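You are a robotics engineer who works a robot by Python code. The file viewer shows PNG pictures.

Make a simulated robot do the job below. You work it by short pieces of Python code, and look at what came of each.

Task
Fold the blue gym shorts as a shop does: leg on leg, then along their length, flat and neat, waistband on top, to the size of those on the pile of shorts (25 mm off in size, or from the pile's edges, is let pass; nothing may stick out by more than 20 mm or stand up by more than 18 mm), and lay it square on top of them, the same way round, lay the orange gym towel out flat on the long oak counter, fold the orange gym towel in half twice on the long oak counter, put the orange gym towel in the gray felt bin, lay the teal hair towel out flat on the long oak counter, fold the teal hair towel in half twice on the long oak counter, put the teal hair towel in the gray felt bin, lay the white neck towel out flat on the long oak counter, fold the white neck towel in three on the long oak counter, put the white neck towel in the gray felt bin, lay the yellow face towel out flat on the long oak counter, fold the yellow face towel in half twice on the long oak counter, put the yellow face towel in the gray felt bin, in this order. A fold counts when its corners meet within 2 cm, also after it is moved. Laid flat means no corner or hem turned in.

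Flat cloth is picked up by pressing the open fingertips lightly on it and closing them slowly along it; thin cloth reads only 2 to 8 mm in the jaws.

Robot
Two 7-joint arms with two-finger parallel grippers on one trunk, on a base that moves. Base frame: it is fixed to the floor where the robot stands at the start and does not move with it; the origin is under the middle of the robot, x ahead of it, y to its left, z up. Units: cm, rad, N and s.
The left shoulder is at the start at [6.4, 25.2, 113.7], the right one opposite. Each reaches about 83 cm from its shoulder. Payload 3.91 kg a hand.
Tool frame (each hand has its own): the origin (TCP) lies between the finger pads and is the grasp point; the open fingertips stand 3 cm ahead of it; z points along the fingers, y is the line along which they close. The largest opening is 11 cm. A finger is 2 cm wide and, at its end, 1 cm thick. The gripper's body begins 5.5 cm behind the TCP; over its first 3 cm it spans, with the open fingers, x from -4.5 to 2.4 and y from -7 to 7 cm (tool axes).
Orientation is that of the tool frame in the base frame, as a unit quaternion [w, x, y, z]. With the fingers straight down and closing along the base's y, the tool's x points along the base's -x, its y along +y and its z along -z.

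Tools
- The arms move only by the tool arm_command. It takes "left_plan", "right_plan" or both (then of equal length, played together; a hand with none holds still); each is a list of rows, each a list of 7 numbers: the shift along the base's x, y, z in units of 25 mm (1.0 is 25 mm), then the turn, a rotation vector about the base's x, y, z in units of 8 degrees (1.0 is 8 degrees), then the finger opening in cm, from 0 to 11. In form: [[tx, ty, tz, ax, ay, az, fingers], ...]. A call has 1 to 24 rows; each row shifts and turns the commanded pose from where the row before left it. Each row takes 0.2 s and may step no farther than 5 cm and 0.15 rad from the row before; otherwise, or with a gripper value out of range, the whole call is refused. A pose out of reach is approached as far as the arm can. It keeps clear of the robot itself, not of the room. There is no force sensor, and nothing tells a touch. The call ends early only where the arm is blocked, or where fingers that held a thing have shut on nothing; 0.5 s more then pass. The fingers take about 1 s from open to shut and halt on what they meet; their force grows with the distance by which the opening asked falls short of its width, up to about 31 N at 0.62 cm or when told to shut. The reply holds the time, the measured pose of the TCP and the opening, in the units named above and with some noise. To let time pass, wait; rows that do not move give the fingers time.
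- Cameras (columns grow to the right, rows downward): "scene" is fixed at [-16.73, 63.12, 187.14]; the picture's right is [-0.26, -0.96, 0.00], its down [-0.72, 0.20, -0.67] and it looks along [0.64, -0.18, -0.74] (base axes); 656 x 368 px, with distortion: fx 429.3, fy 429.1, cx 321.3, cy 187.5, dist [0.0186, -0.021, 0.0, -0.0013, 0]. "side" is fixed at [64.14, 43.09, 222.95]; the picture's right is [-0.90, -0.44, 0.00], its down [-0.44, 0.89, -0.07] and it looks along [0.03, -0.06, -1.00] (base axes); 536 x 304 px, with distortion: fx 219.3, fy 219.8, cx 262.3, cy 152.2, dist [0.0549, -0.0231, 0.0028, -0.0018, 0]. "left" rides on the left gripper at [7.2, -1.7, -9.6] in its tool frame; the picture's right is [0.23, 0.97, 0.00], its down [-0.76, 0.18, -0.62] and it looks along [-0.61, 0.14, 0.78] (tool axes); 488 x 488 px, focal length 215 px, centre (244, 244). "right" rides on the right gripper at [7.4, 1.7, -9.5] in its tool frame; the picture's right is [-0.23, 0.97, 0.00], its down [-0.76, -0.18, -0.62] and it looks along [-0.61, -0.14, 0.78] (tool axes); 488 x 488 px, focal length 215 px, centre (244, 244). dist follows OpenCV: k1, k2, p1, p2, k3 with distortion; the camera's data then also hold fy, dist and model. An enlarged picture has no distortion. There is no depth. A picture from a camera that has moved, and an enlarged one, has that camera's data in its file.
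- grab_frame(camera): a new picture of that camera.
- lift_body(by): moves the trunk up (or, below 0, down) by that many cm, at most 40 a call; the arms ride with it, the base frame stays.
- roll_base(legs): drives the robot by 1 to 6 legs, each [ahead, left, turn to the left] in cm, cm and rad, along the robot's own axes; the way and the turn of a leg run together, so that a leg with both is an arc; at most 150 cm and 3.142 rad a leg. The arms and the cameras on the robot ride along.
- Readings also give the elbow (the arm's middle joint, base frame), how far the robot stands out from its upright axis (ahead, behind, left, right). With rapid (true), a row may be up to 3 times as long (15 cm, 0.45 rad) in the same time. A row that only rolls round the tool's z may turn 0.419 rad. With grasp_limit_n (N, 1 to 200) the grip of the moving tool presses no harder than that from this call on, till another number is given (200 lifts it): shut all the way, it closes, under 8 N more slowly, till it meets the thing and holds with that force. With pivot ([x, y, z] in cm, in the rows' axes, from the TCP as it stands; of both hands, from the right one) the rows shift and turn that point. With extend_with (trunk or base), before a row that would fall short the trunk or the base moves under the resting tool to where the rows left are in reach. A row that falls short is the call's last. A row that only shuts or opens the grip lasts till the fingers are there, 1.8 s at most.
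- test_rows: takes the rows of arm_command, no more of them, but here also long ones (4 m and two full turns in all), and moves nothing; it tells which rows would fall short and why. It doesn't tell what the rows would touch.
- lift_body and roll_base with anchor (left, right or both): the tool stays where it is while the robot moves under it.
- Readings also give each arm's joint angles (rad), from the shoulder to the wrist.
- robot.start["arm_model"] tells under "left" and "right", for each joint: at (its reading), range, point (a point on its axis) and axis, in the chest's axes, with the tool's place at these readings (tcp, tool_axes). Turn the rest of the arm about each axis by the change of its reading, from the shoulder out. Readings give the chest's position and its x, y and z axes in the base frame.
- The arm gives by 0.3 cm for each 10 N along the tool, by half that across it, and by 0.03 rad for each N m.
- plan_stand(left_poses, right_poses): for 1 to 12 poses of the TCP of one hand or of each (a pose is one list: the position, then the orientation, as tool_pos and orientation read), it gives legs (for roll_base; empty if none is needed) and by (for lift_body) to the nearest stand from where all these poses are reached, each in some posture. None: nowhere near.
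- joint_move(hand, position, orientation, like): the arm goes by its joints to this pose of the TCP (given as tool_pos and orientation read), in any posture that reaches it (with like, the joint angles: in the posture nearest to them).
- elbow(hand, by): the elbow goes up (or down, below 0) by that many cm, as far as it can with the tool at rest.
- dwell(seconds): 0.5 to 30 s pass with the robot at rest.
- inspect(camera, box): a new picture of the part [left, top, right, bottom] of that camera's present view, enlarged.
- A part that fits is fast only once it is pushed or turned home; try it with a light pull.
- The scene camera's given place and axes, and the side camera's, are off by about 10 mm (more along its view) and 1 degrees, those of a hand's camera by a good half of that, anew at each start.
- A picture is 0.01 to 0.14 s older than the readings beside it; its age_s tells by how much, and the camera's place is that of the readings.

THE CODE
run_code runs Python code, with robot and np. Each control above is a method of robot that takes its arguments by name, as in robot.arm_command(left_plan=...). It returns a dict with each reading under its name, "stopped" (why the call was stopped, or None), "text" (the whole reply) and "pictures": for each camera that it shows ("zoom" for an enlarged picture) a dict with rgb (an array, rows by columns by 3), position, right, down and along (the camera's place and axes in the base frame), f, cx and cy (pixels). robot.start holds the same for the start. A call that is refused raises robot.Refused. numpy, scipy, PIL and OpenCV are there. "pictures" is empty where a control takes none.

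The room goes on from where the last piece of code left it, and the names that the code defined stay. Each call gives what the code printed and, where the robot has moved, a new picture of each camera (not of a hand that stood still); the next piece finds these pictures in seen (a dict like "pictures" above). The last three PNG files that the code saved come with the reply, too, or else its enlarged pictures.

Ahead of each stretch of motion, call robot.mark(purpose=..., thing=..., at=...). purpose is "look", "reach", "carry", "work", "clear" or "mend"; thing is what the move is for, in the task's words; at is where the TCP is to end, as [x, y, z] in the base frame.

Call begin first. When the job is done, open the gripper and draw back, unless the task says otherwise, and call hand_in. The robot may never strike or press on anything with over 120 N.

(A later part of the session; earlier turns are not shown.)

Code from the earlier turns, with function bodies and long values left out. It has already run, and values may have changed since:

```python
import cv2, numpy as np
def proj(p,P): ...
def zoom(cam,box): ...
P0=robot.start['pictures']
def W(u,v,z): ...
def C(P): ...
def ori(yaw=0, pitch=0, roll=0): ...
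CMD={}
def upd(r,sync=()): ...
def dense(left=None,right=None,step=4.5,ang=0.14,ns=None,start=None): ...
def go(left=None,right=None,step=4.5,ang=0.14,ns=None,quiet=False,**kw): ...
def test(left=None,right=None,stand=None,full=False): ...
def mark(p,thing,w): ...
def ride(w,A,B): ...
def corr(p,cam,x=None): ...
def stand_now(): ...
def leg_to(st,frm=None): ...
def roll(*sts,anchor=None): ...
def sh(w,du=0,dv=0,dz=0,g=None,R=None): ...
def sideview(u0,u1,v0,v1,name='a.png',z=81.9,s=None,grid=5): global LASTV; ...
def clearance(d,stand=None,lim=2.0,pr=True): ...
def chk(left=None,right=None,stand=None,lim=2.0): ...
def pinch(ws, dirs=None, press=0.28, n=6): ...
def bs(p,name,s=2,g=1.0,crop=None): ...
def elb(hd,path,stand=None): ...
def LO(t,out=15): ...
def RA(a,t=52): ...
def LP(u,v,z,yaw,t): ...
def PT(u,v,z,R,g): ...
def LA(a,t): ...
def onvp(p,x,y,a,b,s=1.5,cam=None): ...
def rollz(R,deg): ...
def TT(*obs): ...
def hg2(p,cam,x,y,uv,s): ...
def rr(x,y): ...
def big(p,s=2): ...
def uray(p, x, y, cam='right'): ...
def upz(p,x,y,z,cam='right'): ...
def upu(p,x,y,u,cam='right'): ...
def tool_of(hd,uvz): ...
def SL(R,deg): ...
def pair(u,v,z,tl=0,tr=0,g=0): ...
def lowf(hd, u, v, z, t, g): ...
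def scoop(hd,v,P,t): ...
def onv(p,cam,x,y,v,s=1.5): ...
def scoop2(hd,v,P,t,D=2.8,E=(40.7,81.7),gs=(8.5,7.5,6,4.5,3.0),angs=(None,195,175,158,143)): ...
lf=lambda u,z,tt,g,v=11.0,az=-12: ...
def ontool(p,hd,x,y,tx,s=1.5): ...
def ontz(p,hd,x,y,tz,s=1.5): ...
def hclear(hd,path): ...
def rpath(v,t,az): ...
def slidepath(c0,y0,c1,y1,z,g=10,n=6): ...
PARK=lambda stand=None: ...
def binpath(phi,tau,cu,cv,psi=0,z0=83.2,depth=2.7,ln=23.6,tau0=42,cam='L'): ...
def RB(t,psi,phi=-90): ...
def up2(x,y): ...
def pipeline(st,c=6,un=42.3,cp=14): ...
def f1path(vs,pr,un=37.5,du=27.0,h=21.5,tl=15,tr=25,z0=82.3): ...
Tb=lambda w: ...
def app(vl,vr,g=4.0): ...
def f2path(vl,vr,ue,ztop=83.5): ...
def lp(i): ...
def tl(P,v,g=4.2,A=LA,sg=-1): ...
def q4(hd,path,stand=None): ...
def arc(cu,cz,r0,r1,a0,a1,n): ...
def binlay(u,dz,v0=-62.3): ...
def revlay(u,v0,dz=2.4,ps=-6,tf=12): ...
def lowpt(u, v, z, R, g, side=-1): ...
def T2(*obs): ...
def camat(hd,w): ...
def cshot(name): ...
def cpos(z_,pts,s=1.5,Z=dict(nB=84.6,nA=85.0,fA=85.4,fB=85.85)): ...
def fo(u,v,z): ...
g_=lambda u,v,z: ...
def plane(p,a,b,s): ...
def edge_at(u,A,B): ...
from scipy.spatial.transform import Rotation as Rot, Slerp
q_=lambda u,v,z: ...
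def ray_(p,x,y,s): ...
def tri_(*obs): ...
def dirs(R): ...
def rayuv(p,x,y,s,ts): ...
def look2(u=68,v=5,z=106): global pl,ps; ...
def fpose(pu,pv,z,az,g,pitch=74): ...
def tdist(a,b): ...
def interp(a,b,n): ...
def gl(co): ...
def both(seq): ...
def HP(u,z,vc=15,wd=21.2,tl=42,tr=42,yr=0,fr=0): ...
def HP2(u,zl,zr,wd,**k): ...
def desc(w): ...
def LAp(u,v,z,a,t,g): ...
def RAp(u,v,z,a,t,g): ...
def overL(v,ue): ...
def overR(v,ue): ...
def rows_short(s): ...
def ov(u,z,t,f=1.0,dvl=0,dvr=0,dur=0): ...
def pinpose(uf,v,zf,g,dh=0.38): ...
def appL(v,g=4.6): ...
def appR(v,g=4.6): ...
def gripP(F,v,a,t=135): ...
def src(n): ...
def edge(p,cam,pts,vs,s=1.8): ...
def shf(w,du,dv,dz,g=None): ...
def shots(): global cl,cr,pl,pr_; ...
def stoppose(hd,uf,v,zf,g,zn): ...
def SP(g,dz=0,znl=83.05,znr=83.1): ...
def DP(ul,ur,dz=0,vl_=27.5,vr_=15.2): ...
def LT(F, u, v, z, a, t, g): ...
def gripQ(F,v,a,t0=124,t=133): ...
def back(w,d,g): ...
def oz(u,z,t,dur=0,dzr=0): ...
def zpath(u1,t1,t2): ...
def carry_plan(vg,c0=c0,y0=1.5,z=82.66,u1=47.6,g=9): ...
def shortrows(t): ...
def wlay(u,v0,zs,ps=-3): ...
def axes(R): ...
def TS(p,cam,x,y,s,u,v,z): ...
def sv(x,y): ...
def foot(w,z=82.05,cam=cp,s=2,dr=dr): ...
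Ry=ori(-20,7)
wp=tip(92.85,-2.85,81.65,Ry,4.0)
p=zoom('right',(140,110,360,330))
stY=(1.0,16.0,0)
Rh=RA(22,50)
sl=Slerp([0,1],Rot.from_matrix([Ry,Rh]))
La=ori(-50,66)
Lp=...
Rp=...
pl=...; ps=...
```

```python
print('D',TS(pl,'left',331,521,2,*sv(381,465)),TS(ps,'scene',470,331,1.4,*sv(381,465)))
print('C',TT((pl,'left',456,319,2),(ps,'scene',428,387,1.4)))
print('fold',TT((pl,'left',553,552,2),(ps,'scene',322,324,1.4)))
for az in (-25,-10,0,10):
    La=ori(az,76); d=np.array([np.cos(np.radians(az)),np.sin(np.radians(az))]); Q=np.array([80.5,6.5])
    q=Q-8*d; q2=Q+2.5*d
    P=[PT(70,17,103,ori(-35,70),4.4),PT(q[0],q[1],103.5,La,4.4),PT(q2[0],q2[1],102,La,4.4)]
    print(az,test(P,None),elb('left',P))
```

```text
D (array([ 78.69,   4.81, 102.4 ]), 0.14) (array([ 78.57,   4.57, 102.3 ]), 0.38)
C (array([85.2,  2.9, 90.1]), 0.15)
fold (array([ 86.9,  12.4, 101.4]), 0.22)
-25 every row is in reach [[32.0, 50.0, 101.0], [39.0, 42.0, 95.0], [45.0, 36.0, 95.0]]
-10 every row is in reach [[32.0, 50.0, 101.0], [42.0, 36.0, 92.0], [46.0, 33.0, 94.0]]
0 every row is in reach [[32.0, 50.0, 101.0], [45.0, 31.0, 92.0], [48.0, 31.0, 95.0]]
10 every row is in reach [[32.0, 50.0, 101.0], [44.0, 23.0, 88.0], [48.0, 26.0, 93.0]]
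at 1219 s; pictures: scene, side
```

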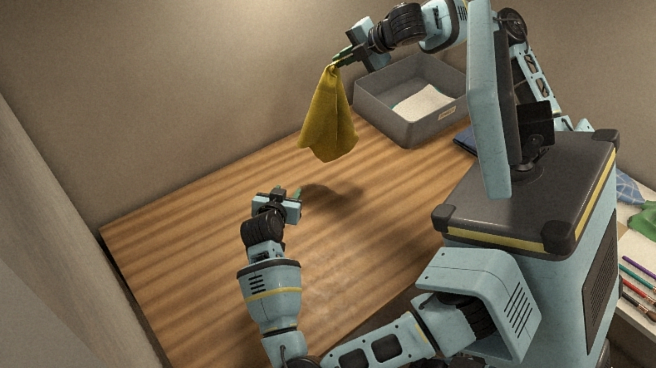

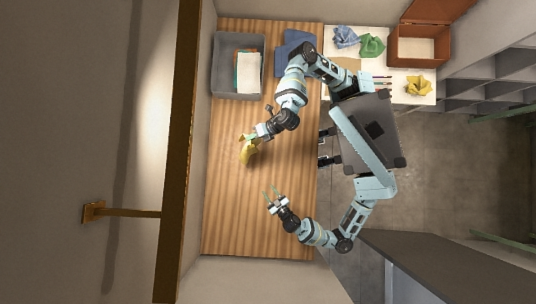

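```python
Rh2=RA(-13,50)
Rp=[PT(82.5,2,127.5,RA(5,50),0),PT(81.5,2,128,Rh2,0)]
az=-20; La=ori(az,74); d=np.array([np.cos(np.radians(az)),np.sin(np.radians(az))]); Q=np.array([79.5,6.9]); q=Q-7.5*d
Lp=[PT(71,17,105,ori(-36,70),4.4),PT(q[0],q[1],106.8,La,4.4)]
print(test(Lp,Rp),elb('left',Lp))
if chk(Lp,Rp):
    mark('reach','yellow face towel',Lp[-1])
    r=go(Lp,Rp,step=2.5,ang=0.09)
    r=robot.dwell(seconds=2); upd(r)
    pl=zoom('left',(110,40,390,320)); bs(pl,'a.png',2,0.9)
    sideview(66,96,-10,20,'b.png',z=104,s=28)
```

```text
every row is in reach [[33.0, 50.0, 103.0], [42.0, 41.0, 97.0]]
t 1221.9 left uvz [ 69.84  10.48 107.59] g 4.34 err [ 0.09  0.02 -0.04] elbow [42. 40. 96.]
t 1221.9 right uvz [ 79.29   2.55 130.05] g 0.68 err [0.03 0.03 0.12] elbow [ 60. -24. 135.]
at 1224 s; pictures: scene, right, left, side, a.png, b.png
```

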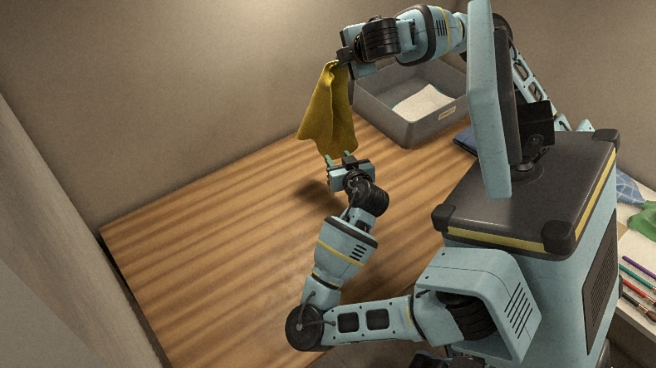

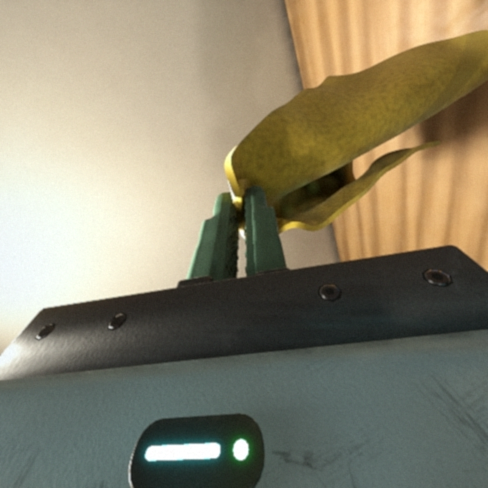

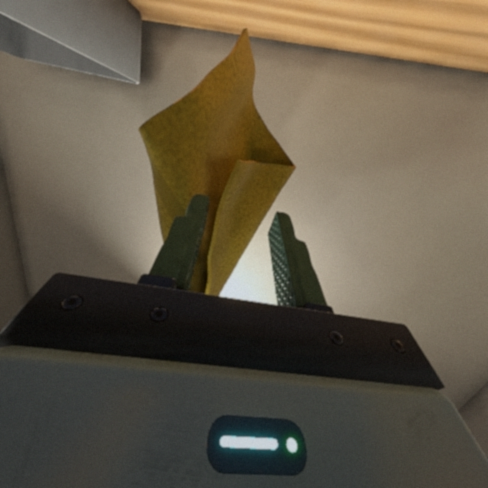

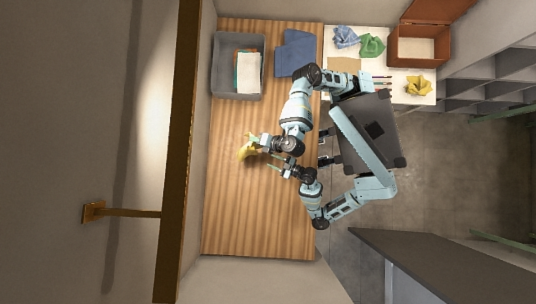

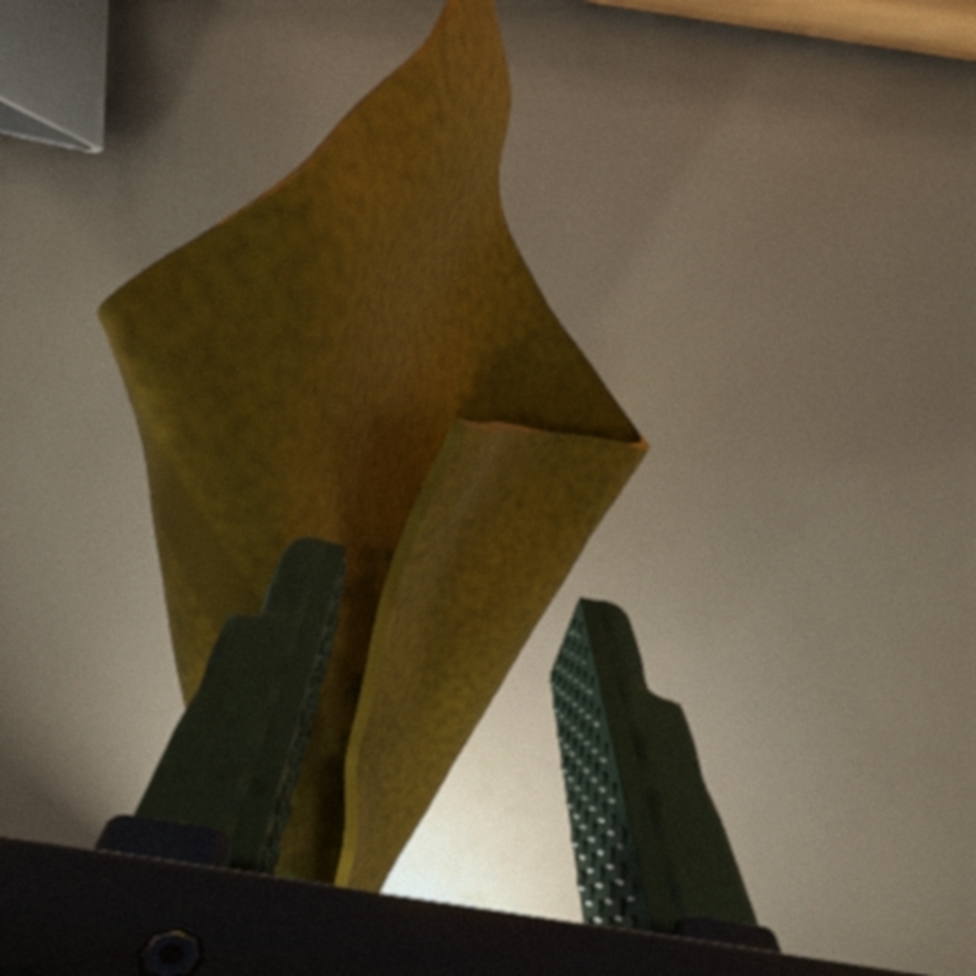

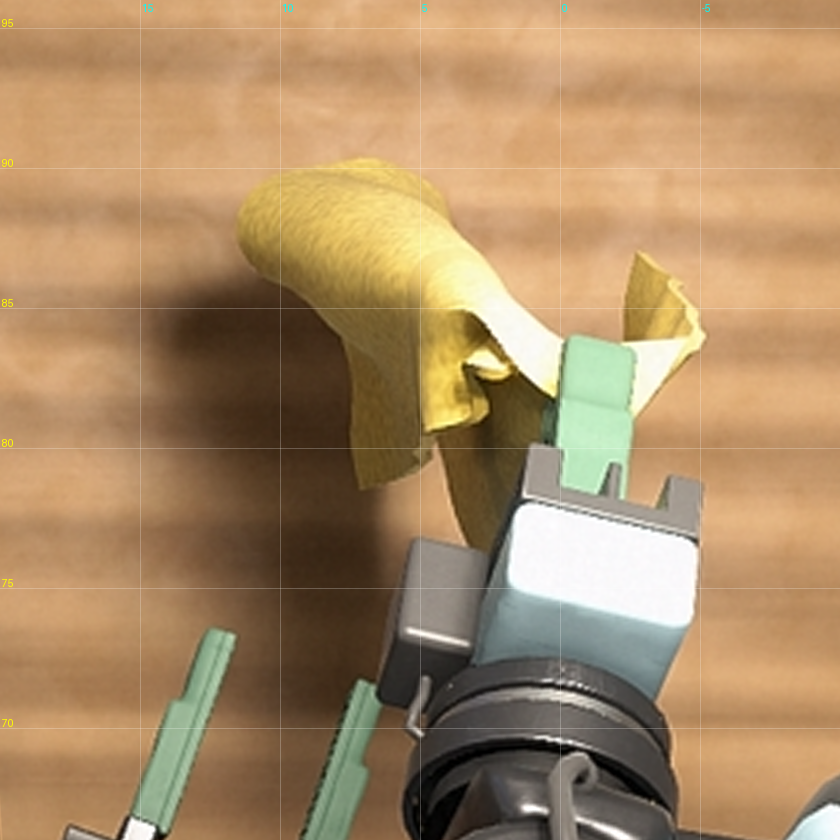

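```python
print('D',TS(pl,'left',458,419,2,*sv(359,489)))
La=ori(-10,74)
Lp=[PT(76.5,7.8,106.1,ori(-14,74),4.4),PT(81.0,7.0,104.9,La,4.0)]
if chk(Lp,None):
    r=go(Lp,None,step=2.2)
    pl=zoom('left',(140,110,360,330)); bs(pl,'a.png',1.6,0.9)
    sideview(70,92,-4,18,'b.png',z=104,s=36)
```

```text
D (array([ 78.49,   6.96, 103.49]), 0.2)
t 1226.1 left uvz [ 78.22   7.5  105.69] g 4.06 err [ 0.06 -0.01 -0.04] elbow [47. 34. 95.]
at 1226 s; pictures: scene, left, side, a.png, b.png
```

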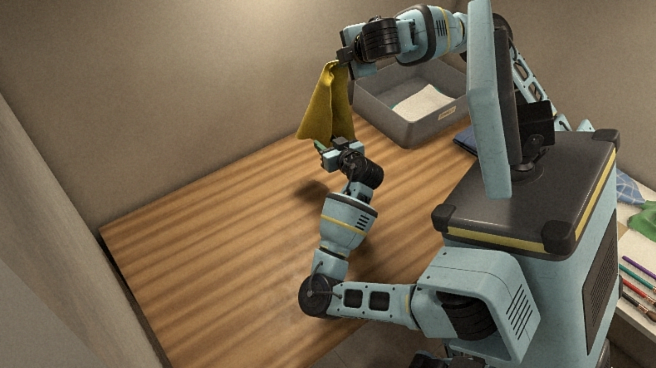

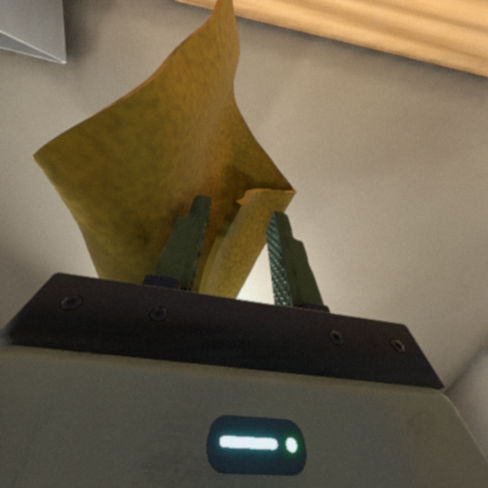

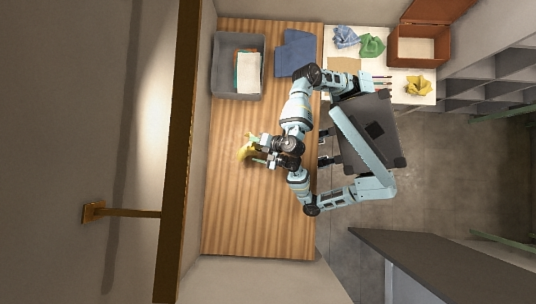

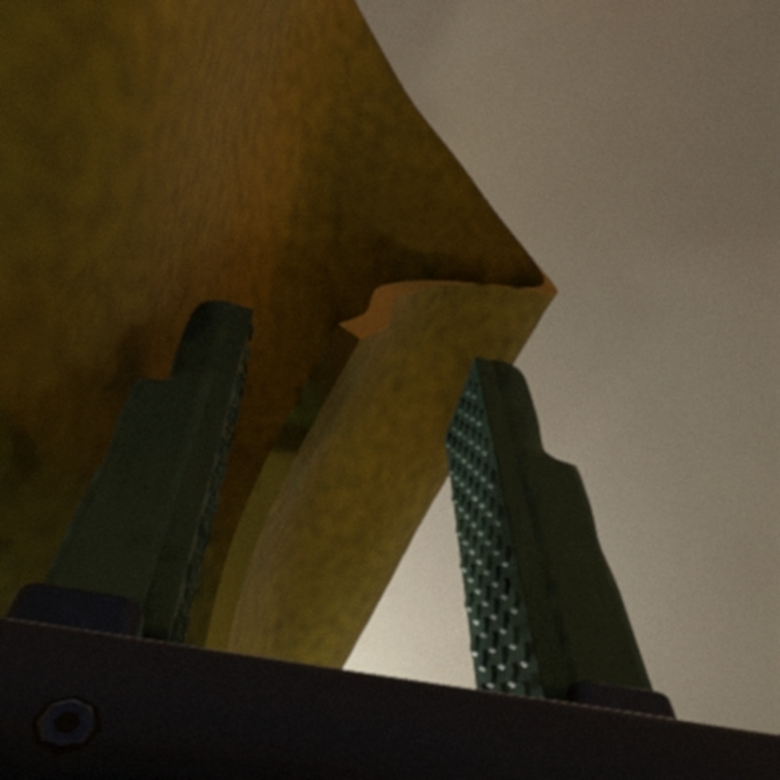

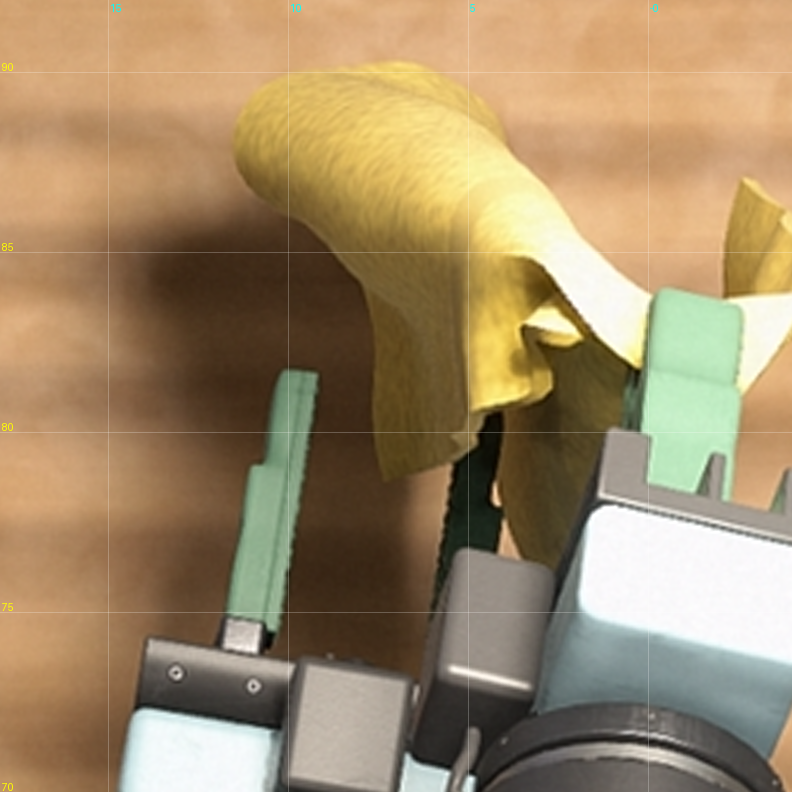

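```python
w=CMD['left']
r=go([sh(w,g=2.5),sh(w,g=1.0),sh(w,g=0)],None)
pl=zoom('left',(140,110,360,330)); bs(pl,'a.png',1.4,0.9)
st0=stand_now(); stY=(1.0,16.0,0)
def HY(u,z,vc=17.0,wd=23.6,tl=44,tr=44,ar=12,al=-4):
    return PT(u,vc+wd/2,z,LA(al,tl),0),PT(u,vc-wd/2,z,RA(ar,tr),0)
eL,eR=[ride(x,stY,st0) for x in HY(64,116,wd=23.0)]
tp=lambda w:C(w[0]+3*w[1][:,2])
print(tp(eL),tp(eR))
L0,R0y=CMD['left'],CMD['right']
sL=Slerp([0,1],Rot.from_matrix([L0[1],eL[1]])); sR=Slerp([0,1],Rot.from_matrix([R0y[1],eR[1]]))
Lp=[];Rp=[]
a0=tp(L0)-tp(R0y); a1=tp(eL)-tp(eR)
for k in (0.25,0.5,0.75,1):
    pr_=tp(R0y)*(1-k)+tp(eR)*k; a=a0*(1-k)+a1*k; a=a/np.linalg.norm(a)*(23.0 if k==1 else 22.6)
    Lp.append(PT(*(pr_+a),sL(k).as_matrix(),0)); Rp.append(PT(*pr_,sR(k).as_matrix(),0)); print((pr_+a).round(1),pr_.round(1))
print(chk(Lp,Rp),elb('left',Lp))
```

```text
t 1227.3 left uvz [ 78.22   7.51 105.69] g 0.30 err [ 0.06  0.01 -0.04] elbow [47. 34. 95.]
[ 80.15794977  21.42192775 116.        ] [ 85.78445186  -0.87924878 116.        ]
[ 80.5  11.9 105.2] [ 82.6   1.3 125. ]
[ 79.8  17.6 107.6] [ 83.6   0.6 122. ]
[ 79.6  20.8 112.3] [ 84.7  -0.2 119. ]
[ 80.2  21.4 116. ] [ 85.8  -0.9 116. ]
True [[46.0, 39.0, 101.0], [46.0, 43.0, 107.0], [46.0, 44.0, 114.0], [47.0, 41.0, 121.0]]
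at 1228 s; pictures: scene, left, side, a.png
```

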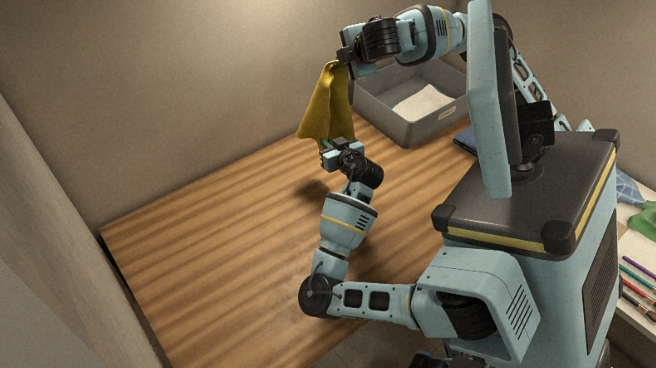

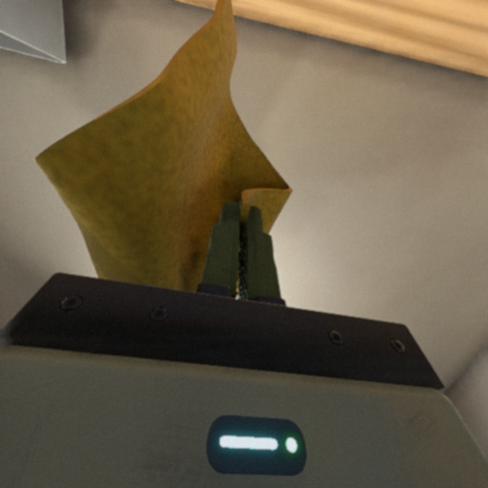

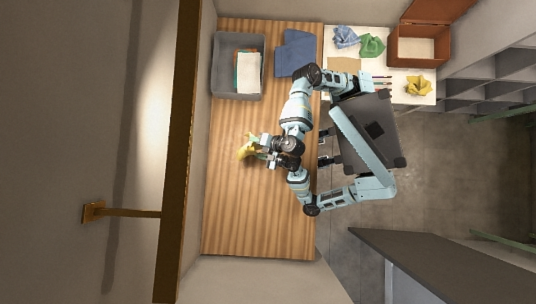

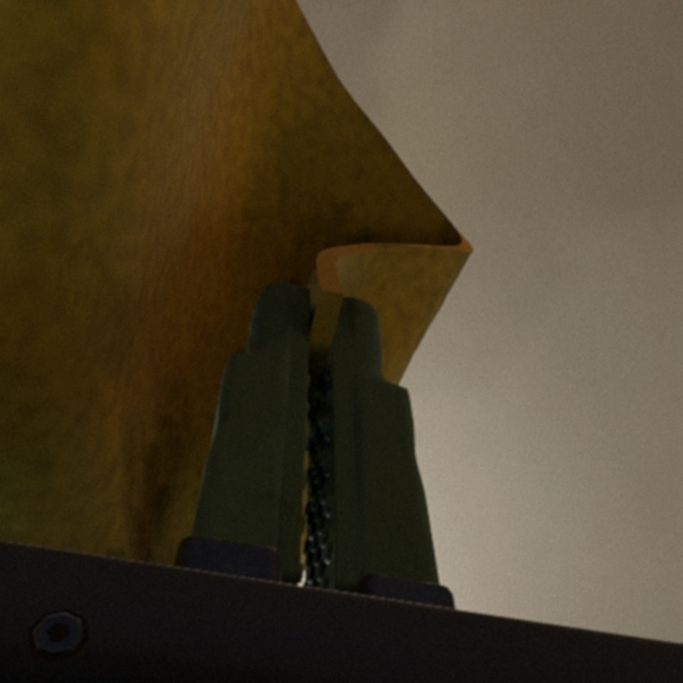

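```python
mark('work','yellow face towel',Lp[-1])
r=go(Lp,Rp,step=2.5,ang=0.11)
r=robot.dwell(seconds=1); upd(r)
c=proj(P0['scene'],W(83,10,104))
ps=zoom('scene',(int(c[0]-75),int(c[1]-60),int(c[0]+75),int(c[1]+60))); bs(ps,'a.png',1.4,1.0)
sideview(68,98,-8,28,'b.png',z=116,s=26)
```

```text
t 1231.5 left uvz [ 78.09  21.01 118.17] g 0.29 err [-0.01 -0.05  0.01] elbow [ 48.  40. 118.]
t 1231.5 right uvz [ 83.91  -1.84 118.11] g 0.68 err [-0.   -0.04 -0.05] elbow [ 64. -37. 126.]
at 1233 s; pictures: scene, right, left, side, a.png, b.png
```

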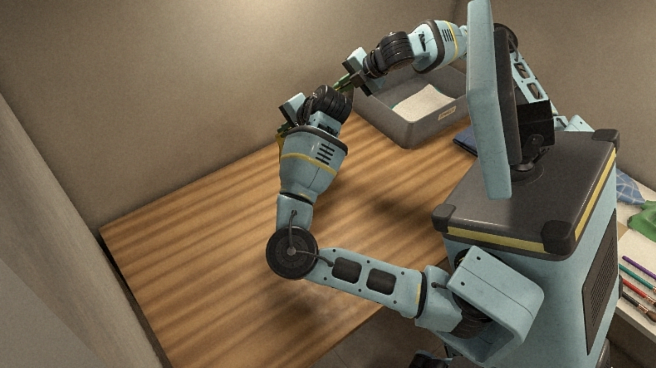

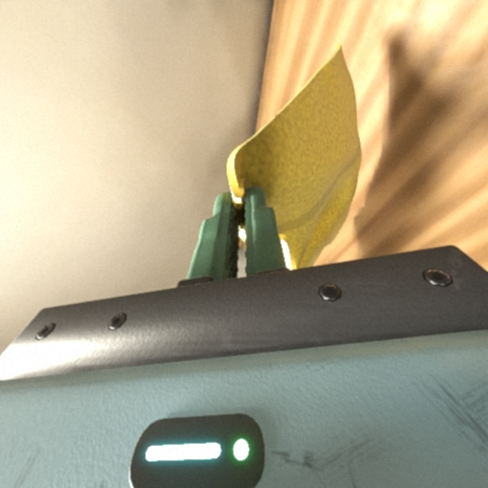

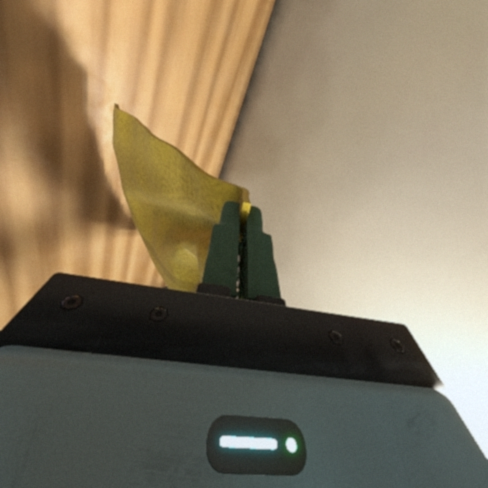

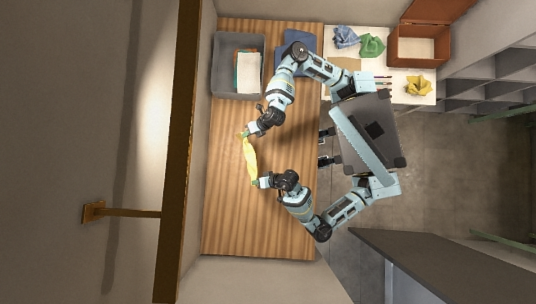

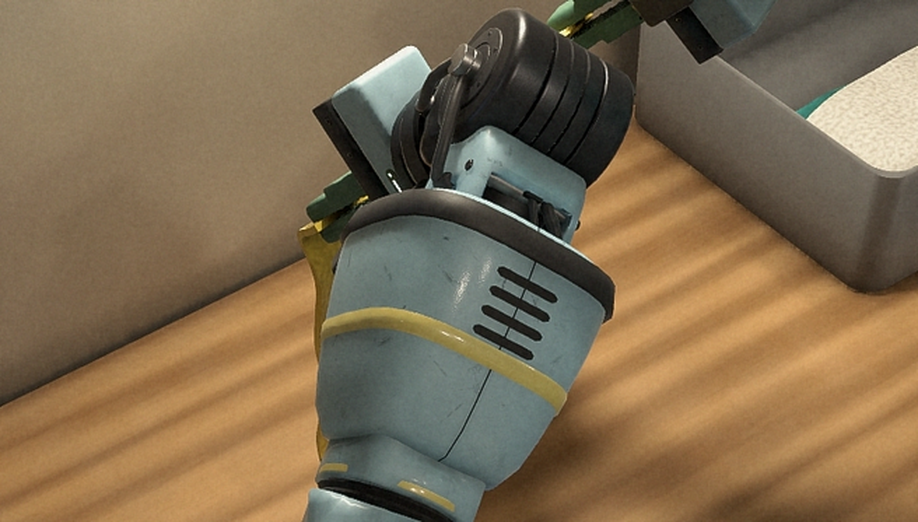

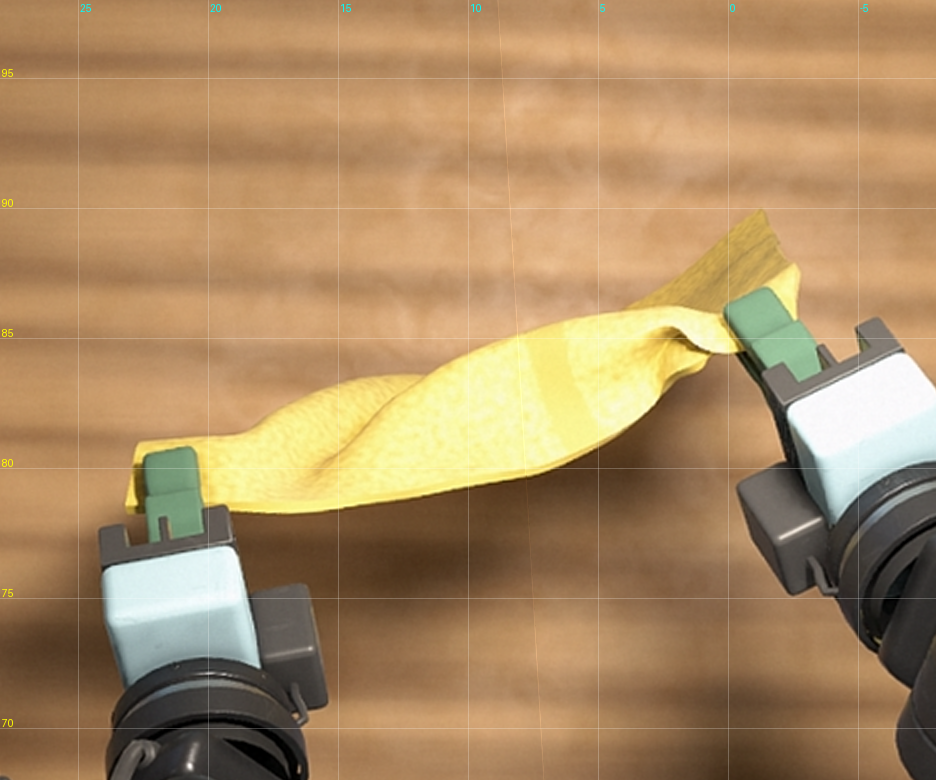

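```python
stY=(1.5,16.0,0)
def HY(u,z,vc=17.0,wd=24.0,tl=44,tr=44,ar=12,al=-4,du=0.6,dz=-0.5):
    return PT(u,vc+wd/2,z,LA(al,tl),0),PT(u+du,vc-wd/2,z+dz,RA(ar,tr),0)
seq=[HY(72,116,tl=50,tr=50,wd=23.6),HY(80,113,tl=58,tr=58),HY(79,110.3,tl=56,tr=56),HY(73,107.3,tl=50,tr=50),HY(67,104,tl=44,tr=44),HY(60,97.8,tl=38,tr=36),HY(53,91,tl=38,tr=28),HY(47.5,85.5,tl=42,tr=20),HY(45,83.3,tl=44,tr=12)]
Lp,Rp=both(seq)
print(test(Lp,Rp,stand=stY)); print(elb('left',Lp,stY)); print(elb('right',Rp,stY))
print(TS(zoom('right',(0,0,488,488)),'right',341,46,1,*sv(763,210)))
print(leg_to(stY,None))
```

```text
every row is in reach
[[39.0, 52.0, 116.0], [40.0, 49.0, 113.0], [40.0, 50.0, 111.0], [39.0, 53.0, 110.0], [38.0, 56.0, 110.0], [36.0, 58.0, 109.0], [35.0, 60.0, 107.0], [33.0, 61.0, 103.0], [32.0, 61.0, 102.0]]
[[37.0, -22.0, 124.0], [39.0, -19.0, 120.0], [39.0, -20.0, 119.0], [38.0, -23.0, 118.0], [37.0, -25.0, 117.0], [36.0, -26.0, 115.0], [36.0, -27.0, 112.0], [36.0, -27.0, 110.0], [36.0, -26.0, 109.0]]
(array([92.96, -4.8 , 92.93]), 0.02)
[-17.79334319936304, 24.549341439338473, -0.24706493054529288]
at 1234 s; pictures: scene, side, 2721_zoom.png
```

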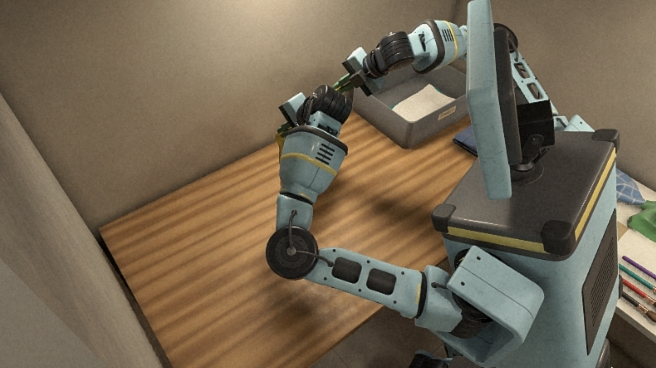

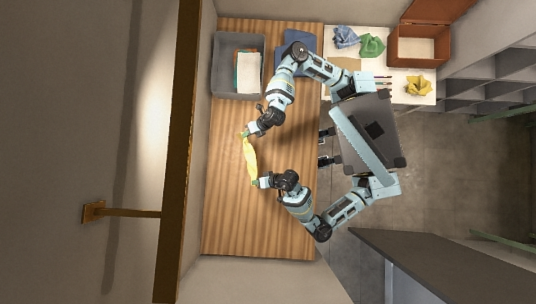

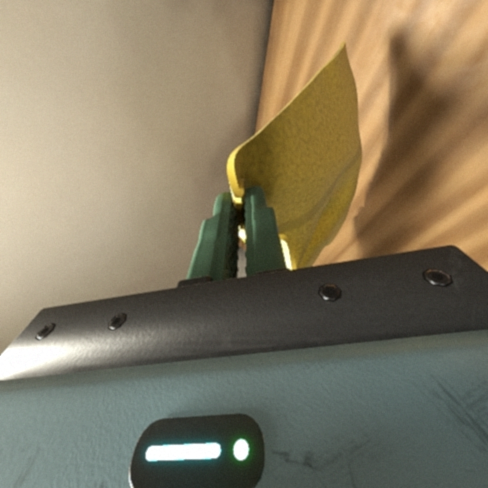

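```python
stY=(1.5,12.5,0)
VC=13.0
seq=[HY(72,116,VC,tl=50,tr=50,wd=23.6),HY(80,113,VC,tl=58,tr=58)]
Lp,Rp=both(seq)
if chk(Lp,Rp,stand=stY):
    mark('carry','yellow face towel',Rp[-1])
    roll(stY)
    if chk(Lp,Rp):
        r=go(Lp,Rp,step=2.0,ang=0.08)
        r=robot.dwell(seconds=1.5); upd(r)
        pl=zoom('left',(40,40,300,300)); bs(pl,'a.png',1.5,1.0)
        pr=zoom('right',(180,0,460,280)); bs(pr,'c.png',1.5,1.0)
        sideview(70,92,-4,30,'b.png',z=112,s=26)
```

```text
t 1237.3 None stand (np.float64(1.75), np.float64(12.57), np.float64(-0.4)) chest [  6.2  12.8 114.5]
left uvz [ 62.61  25.13 118.1 ] g 0.29 err [0. 0. 0.] elbow [ 38.  51. 118.]
right uvz [ 62.53   1.61 118.11] g 0.68 err [0. 0. 0.] elbow [ 35. -28. 126.]
t 1239.7 left uvz [ 77.41  25.14 114.6 ] g 0.29 err [-0.05 -0.04  0.01] elbow [ 40.  47. 115.]
t 1239.7 right uvz [ 78.12   0.5  114.07] g 0.68 err [ 0.01  0.03 -0.02] elbow [ 39. -22. 121.]
at 1242 s; pictures: scene, right, left, side, a.png, c.png, b.png
```

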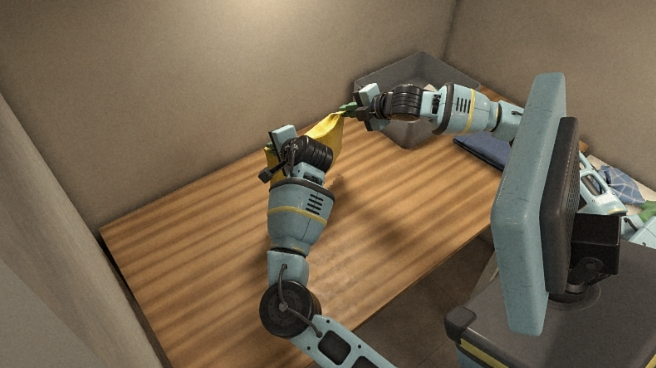

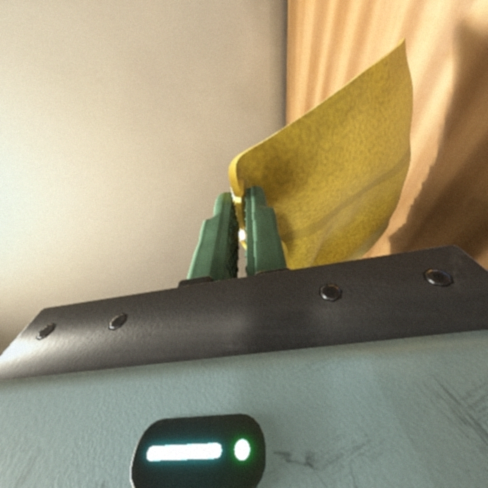

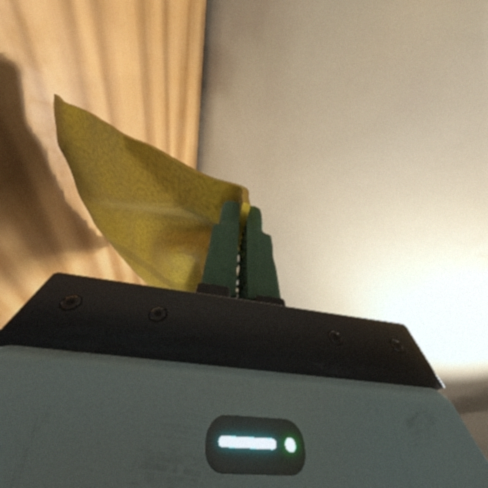

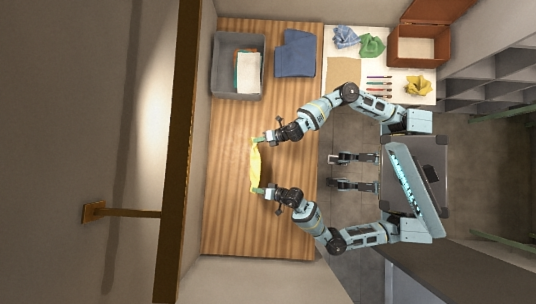

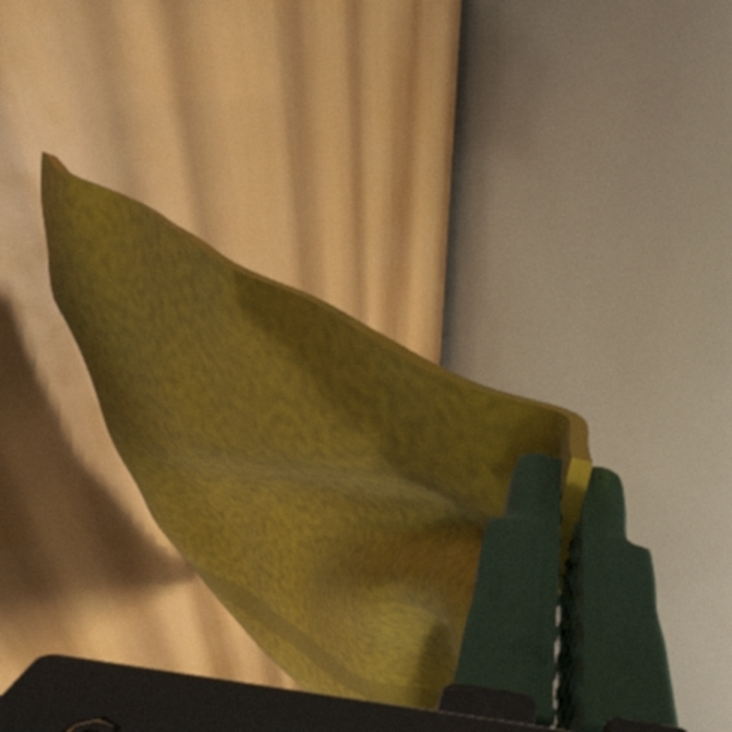

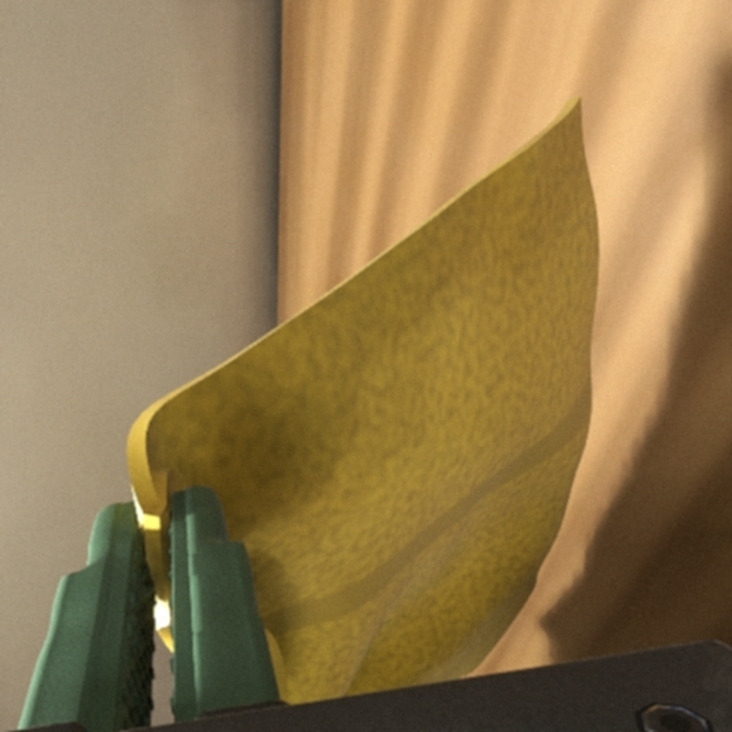

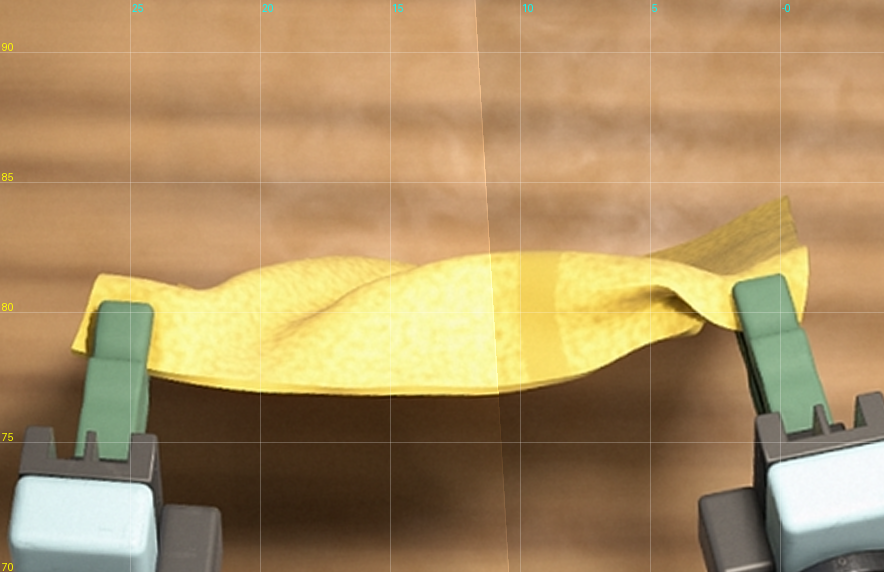

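```python
cl=corr(pl,'left'); o,dd=ray_(cl,43,153,1.5); T0=CMD['left'][0]+3*CMD['left'][1][:,2]
for t in np.arange(20,45,0.1):
    X=o+t*dd
    if np.linalg.norm(X-T0)>=25.3: print('left low corner',C(X).round(1)); break
seq=[HY(80.3,110.8,VC,tl=56,tr=56),HY(73,107.2,VC,tl=50,tr=50),HY(66.5,103.7,VC,tl=44,tr=44),HY(60,97.8,VC,tl=38,tr=36,wd=24.2),HY(55,92.8,VC,tl=38,tr=30,wd=24.3)]
Lp,Rp=both(seq)
if chk(Lp,Rp):
    mark('carry','yellow face towel',HY(45,83.3,VC)[1])
    r=go(Lp,Rp,step=3.0)
    sideview(48,88,-6,32,'b.png',z=82,s=22)
    pl=zoom('left',(100,60,400,360)); bs(pl,'a.png',1.5,1.0)
    pr=zoom('right',(100,60,400,360)); bs(pr,'c.png',1.5,1.0)
```

```text
left low corner [81.4 26.  87.7]
t 1245.5 left uvz [53.12 25.37 95.16] g 0.29 err [-0.04  0.09 -0.  ] elbow [ 35.  56. 106.]
t 1245.5 right uvz [54.11  0.54 94.85] g 0.67 err [-0.03 -0.   -0.05] elbow [ 36. -30. 117.]
at 1246 s; pictures: scene, right, left, side, b.png, a.png, c.png
```

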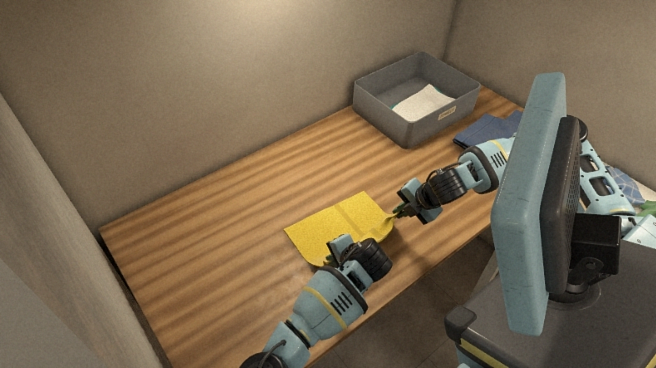

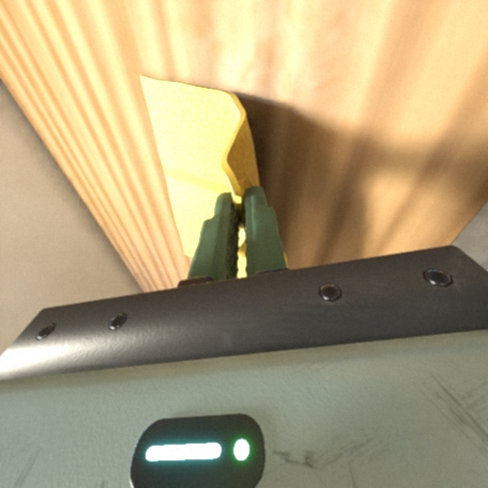

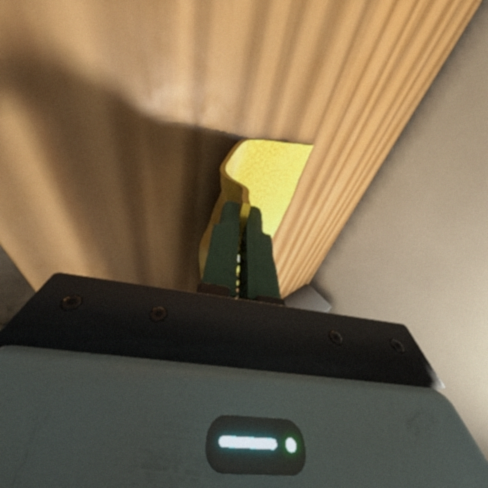

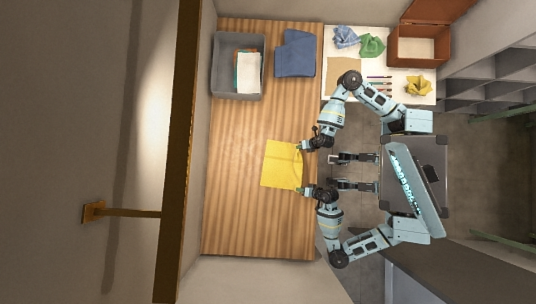

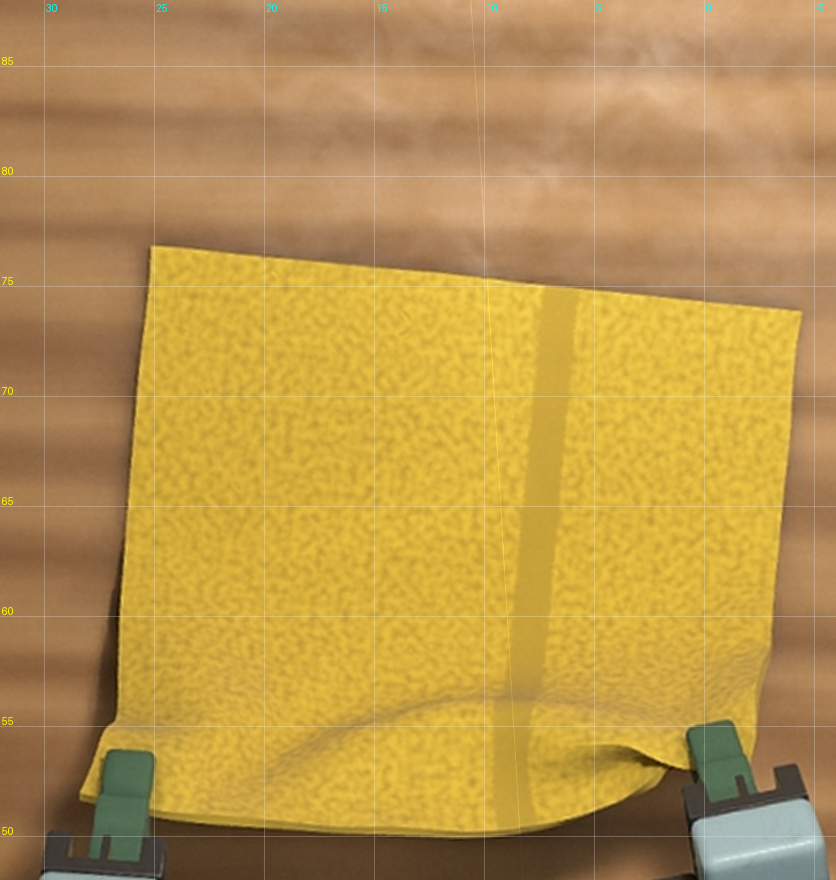

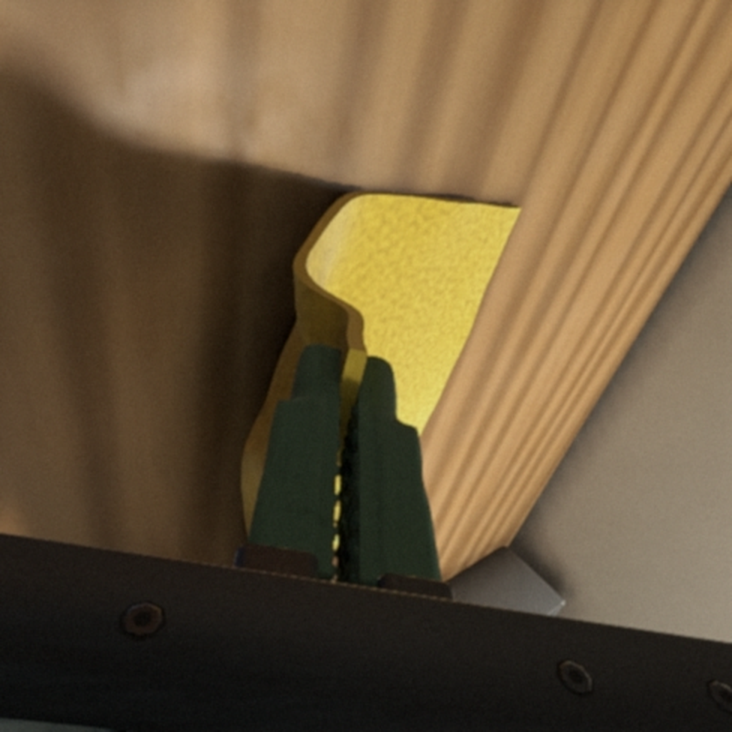

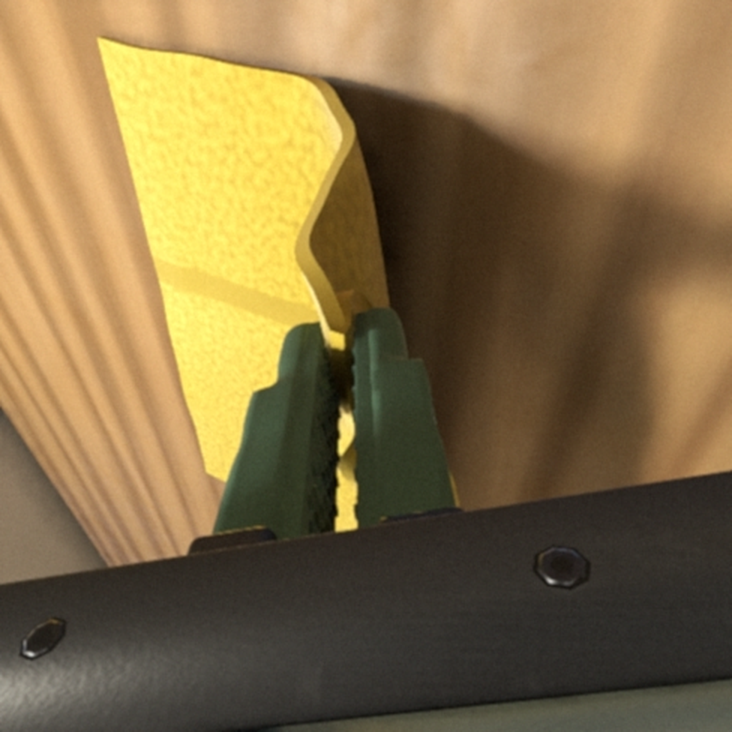

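```python
Lp=[PT(50.5,24.7,88.6,LA(-3,40),0),PT(47.2,24.3,85.2,LA(-2,43),0),PT(45.0,24.1,83.4,LA(0,45),0)]
Rp=[PT(52.3,0.35,88.0,RA(20,22),0),PT(49.5,-0.1,84.6,RA(28,12),0),PT(47.5,-0.3,82.7,RA(34,5),0)]
if chk(Lp,Rp):
    r=go(Lp,Rp,step=2.2,ang=0.09)
    sideview(38,78,-8,30,'b.png',z=82,s=22)
    pl=zoom('left',(130,90,370,330)); bs(pl,'a.png',1.5,1.0)
    pr=zoom('right',(130,90,370,330)); bs(pr,'c.png',1.5,1.0)
```

```text
t 1247.9 left uvz [42.77 24.13 85.54] g 0.29 err [-0.11  0.03  0.02] elbow [32. 55. 98.]
t 1247.9 right uvz [47.24 -0.45 85.73] g 0.67 err [-0.05 -0.    0.04] elbow [ 37. -29. 114.]
at 1248 s; pictures: scene, right, left, side, b.png, a.png, c.png
```

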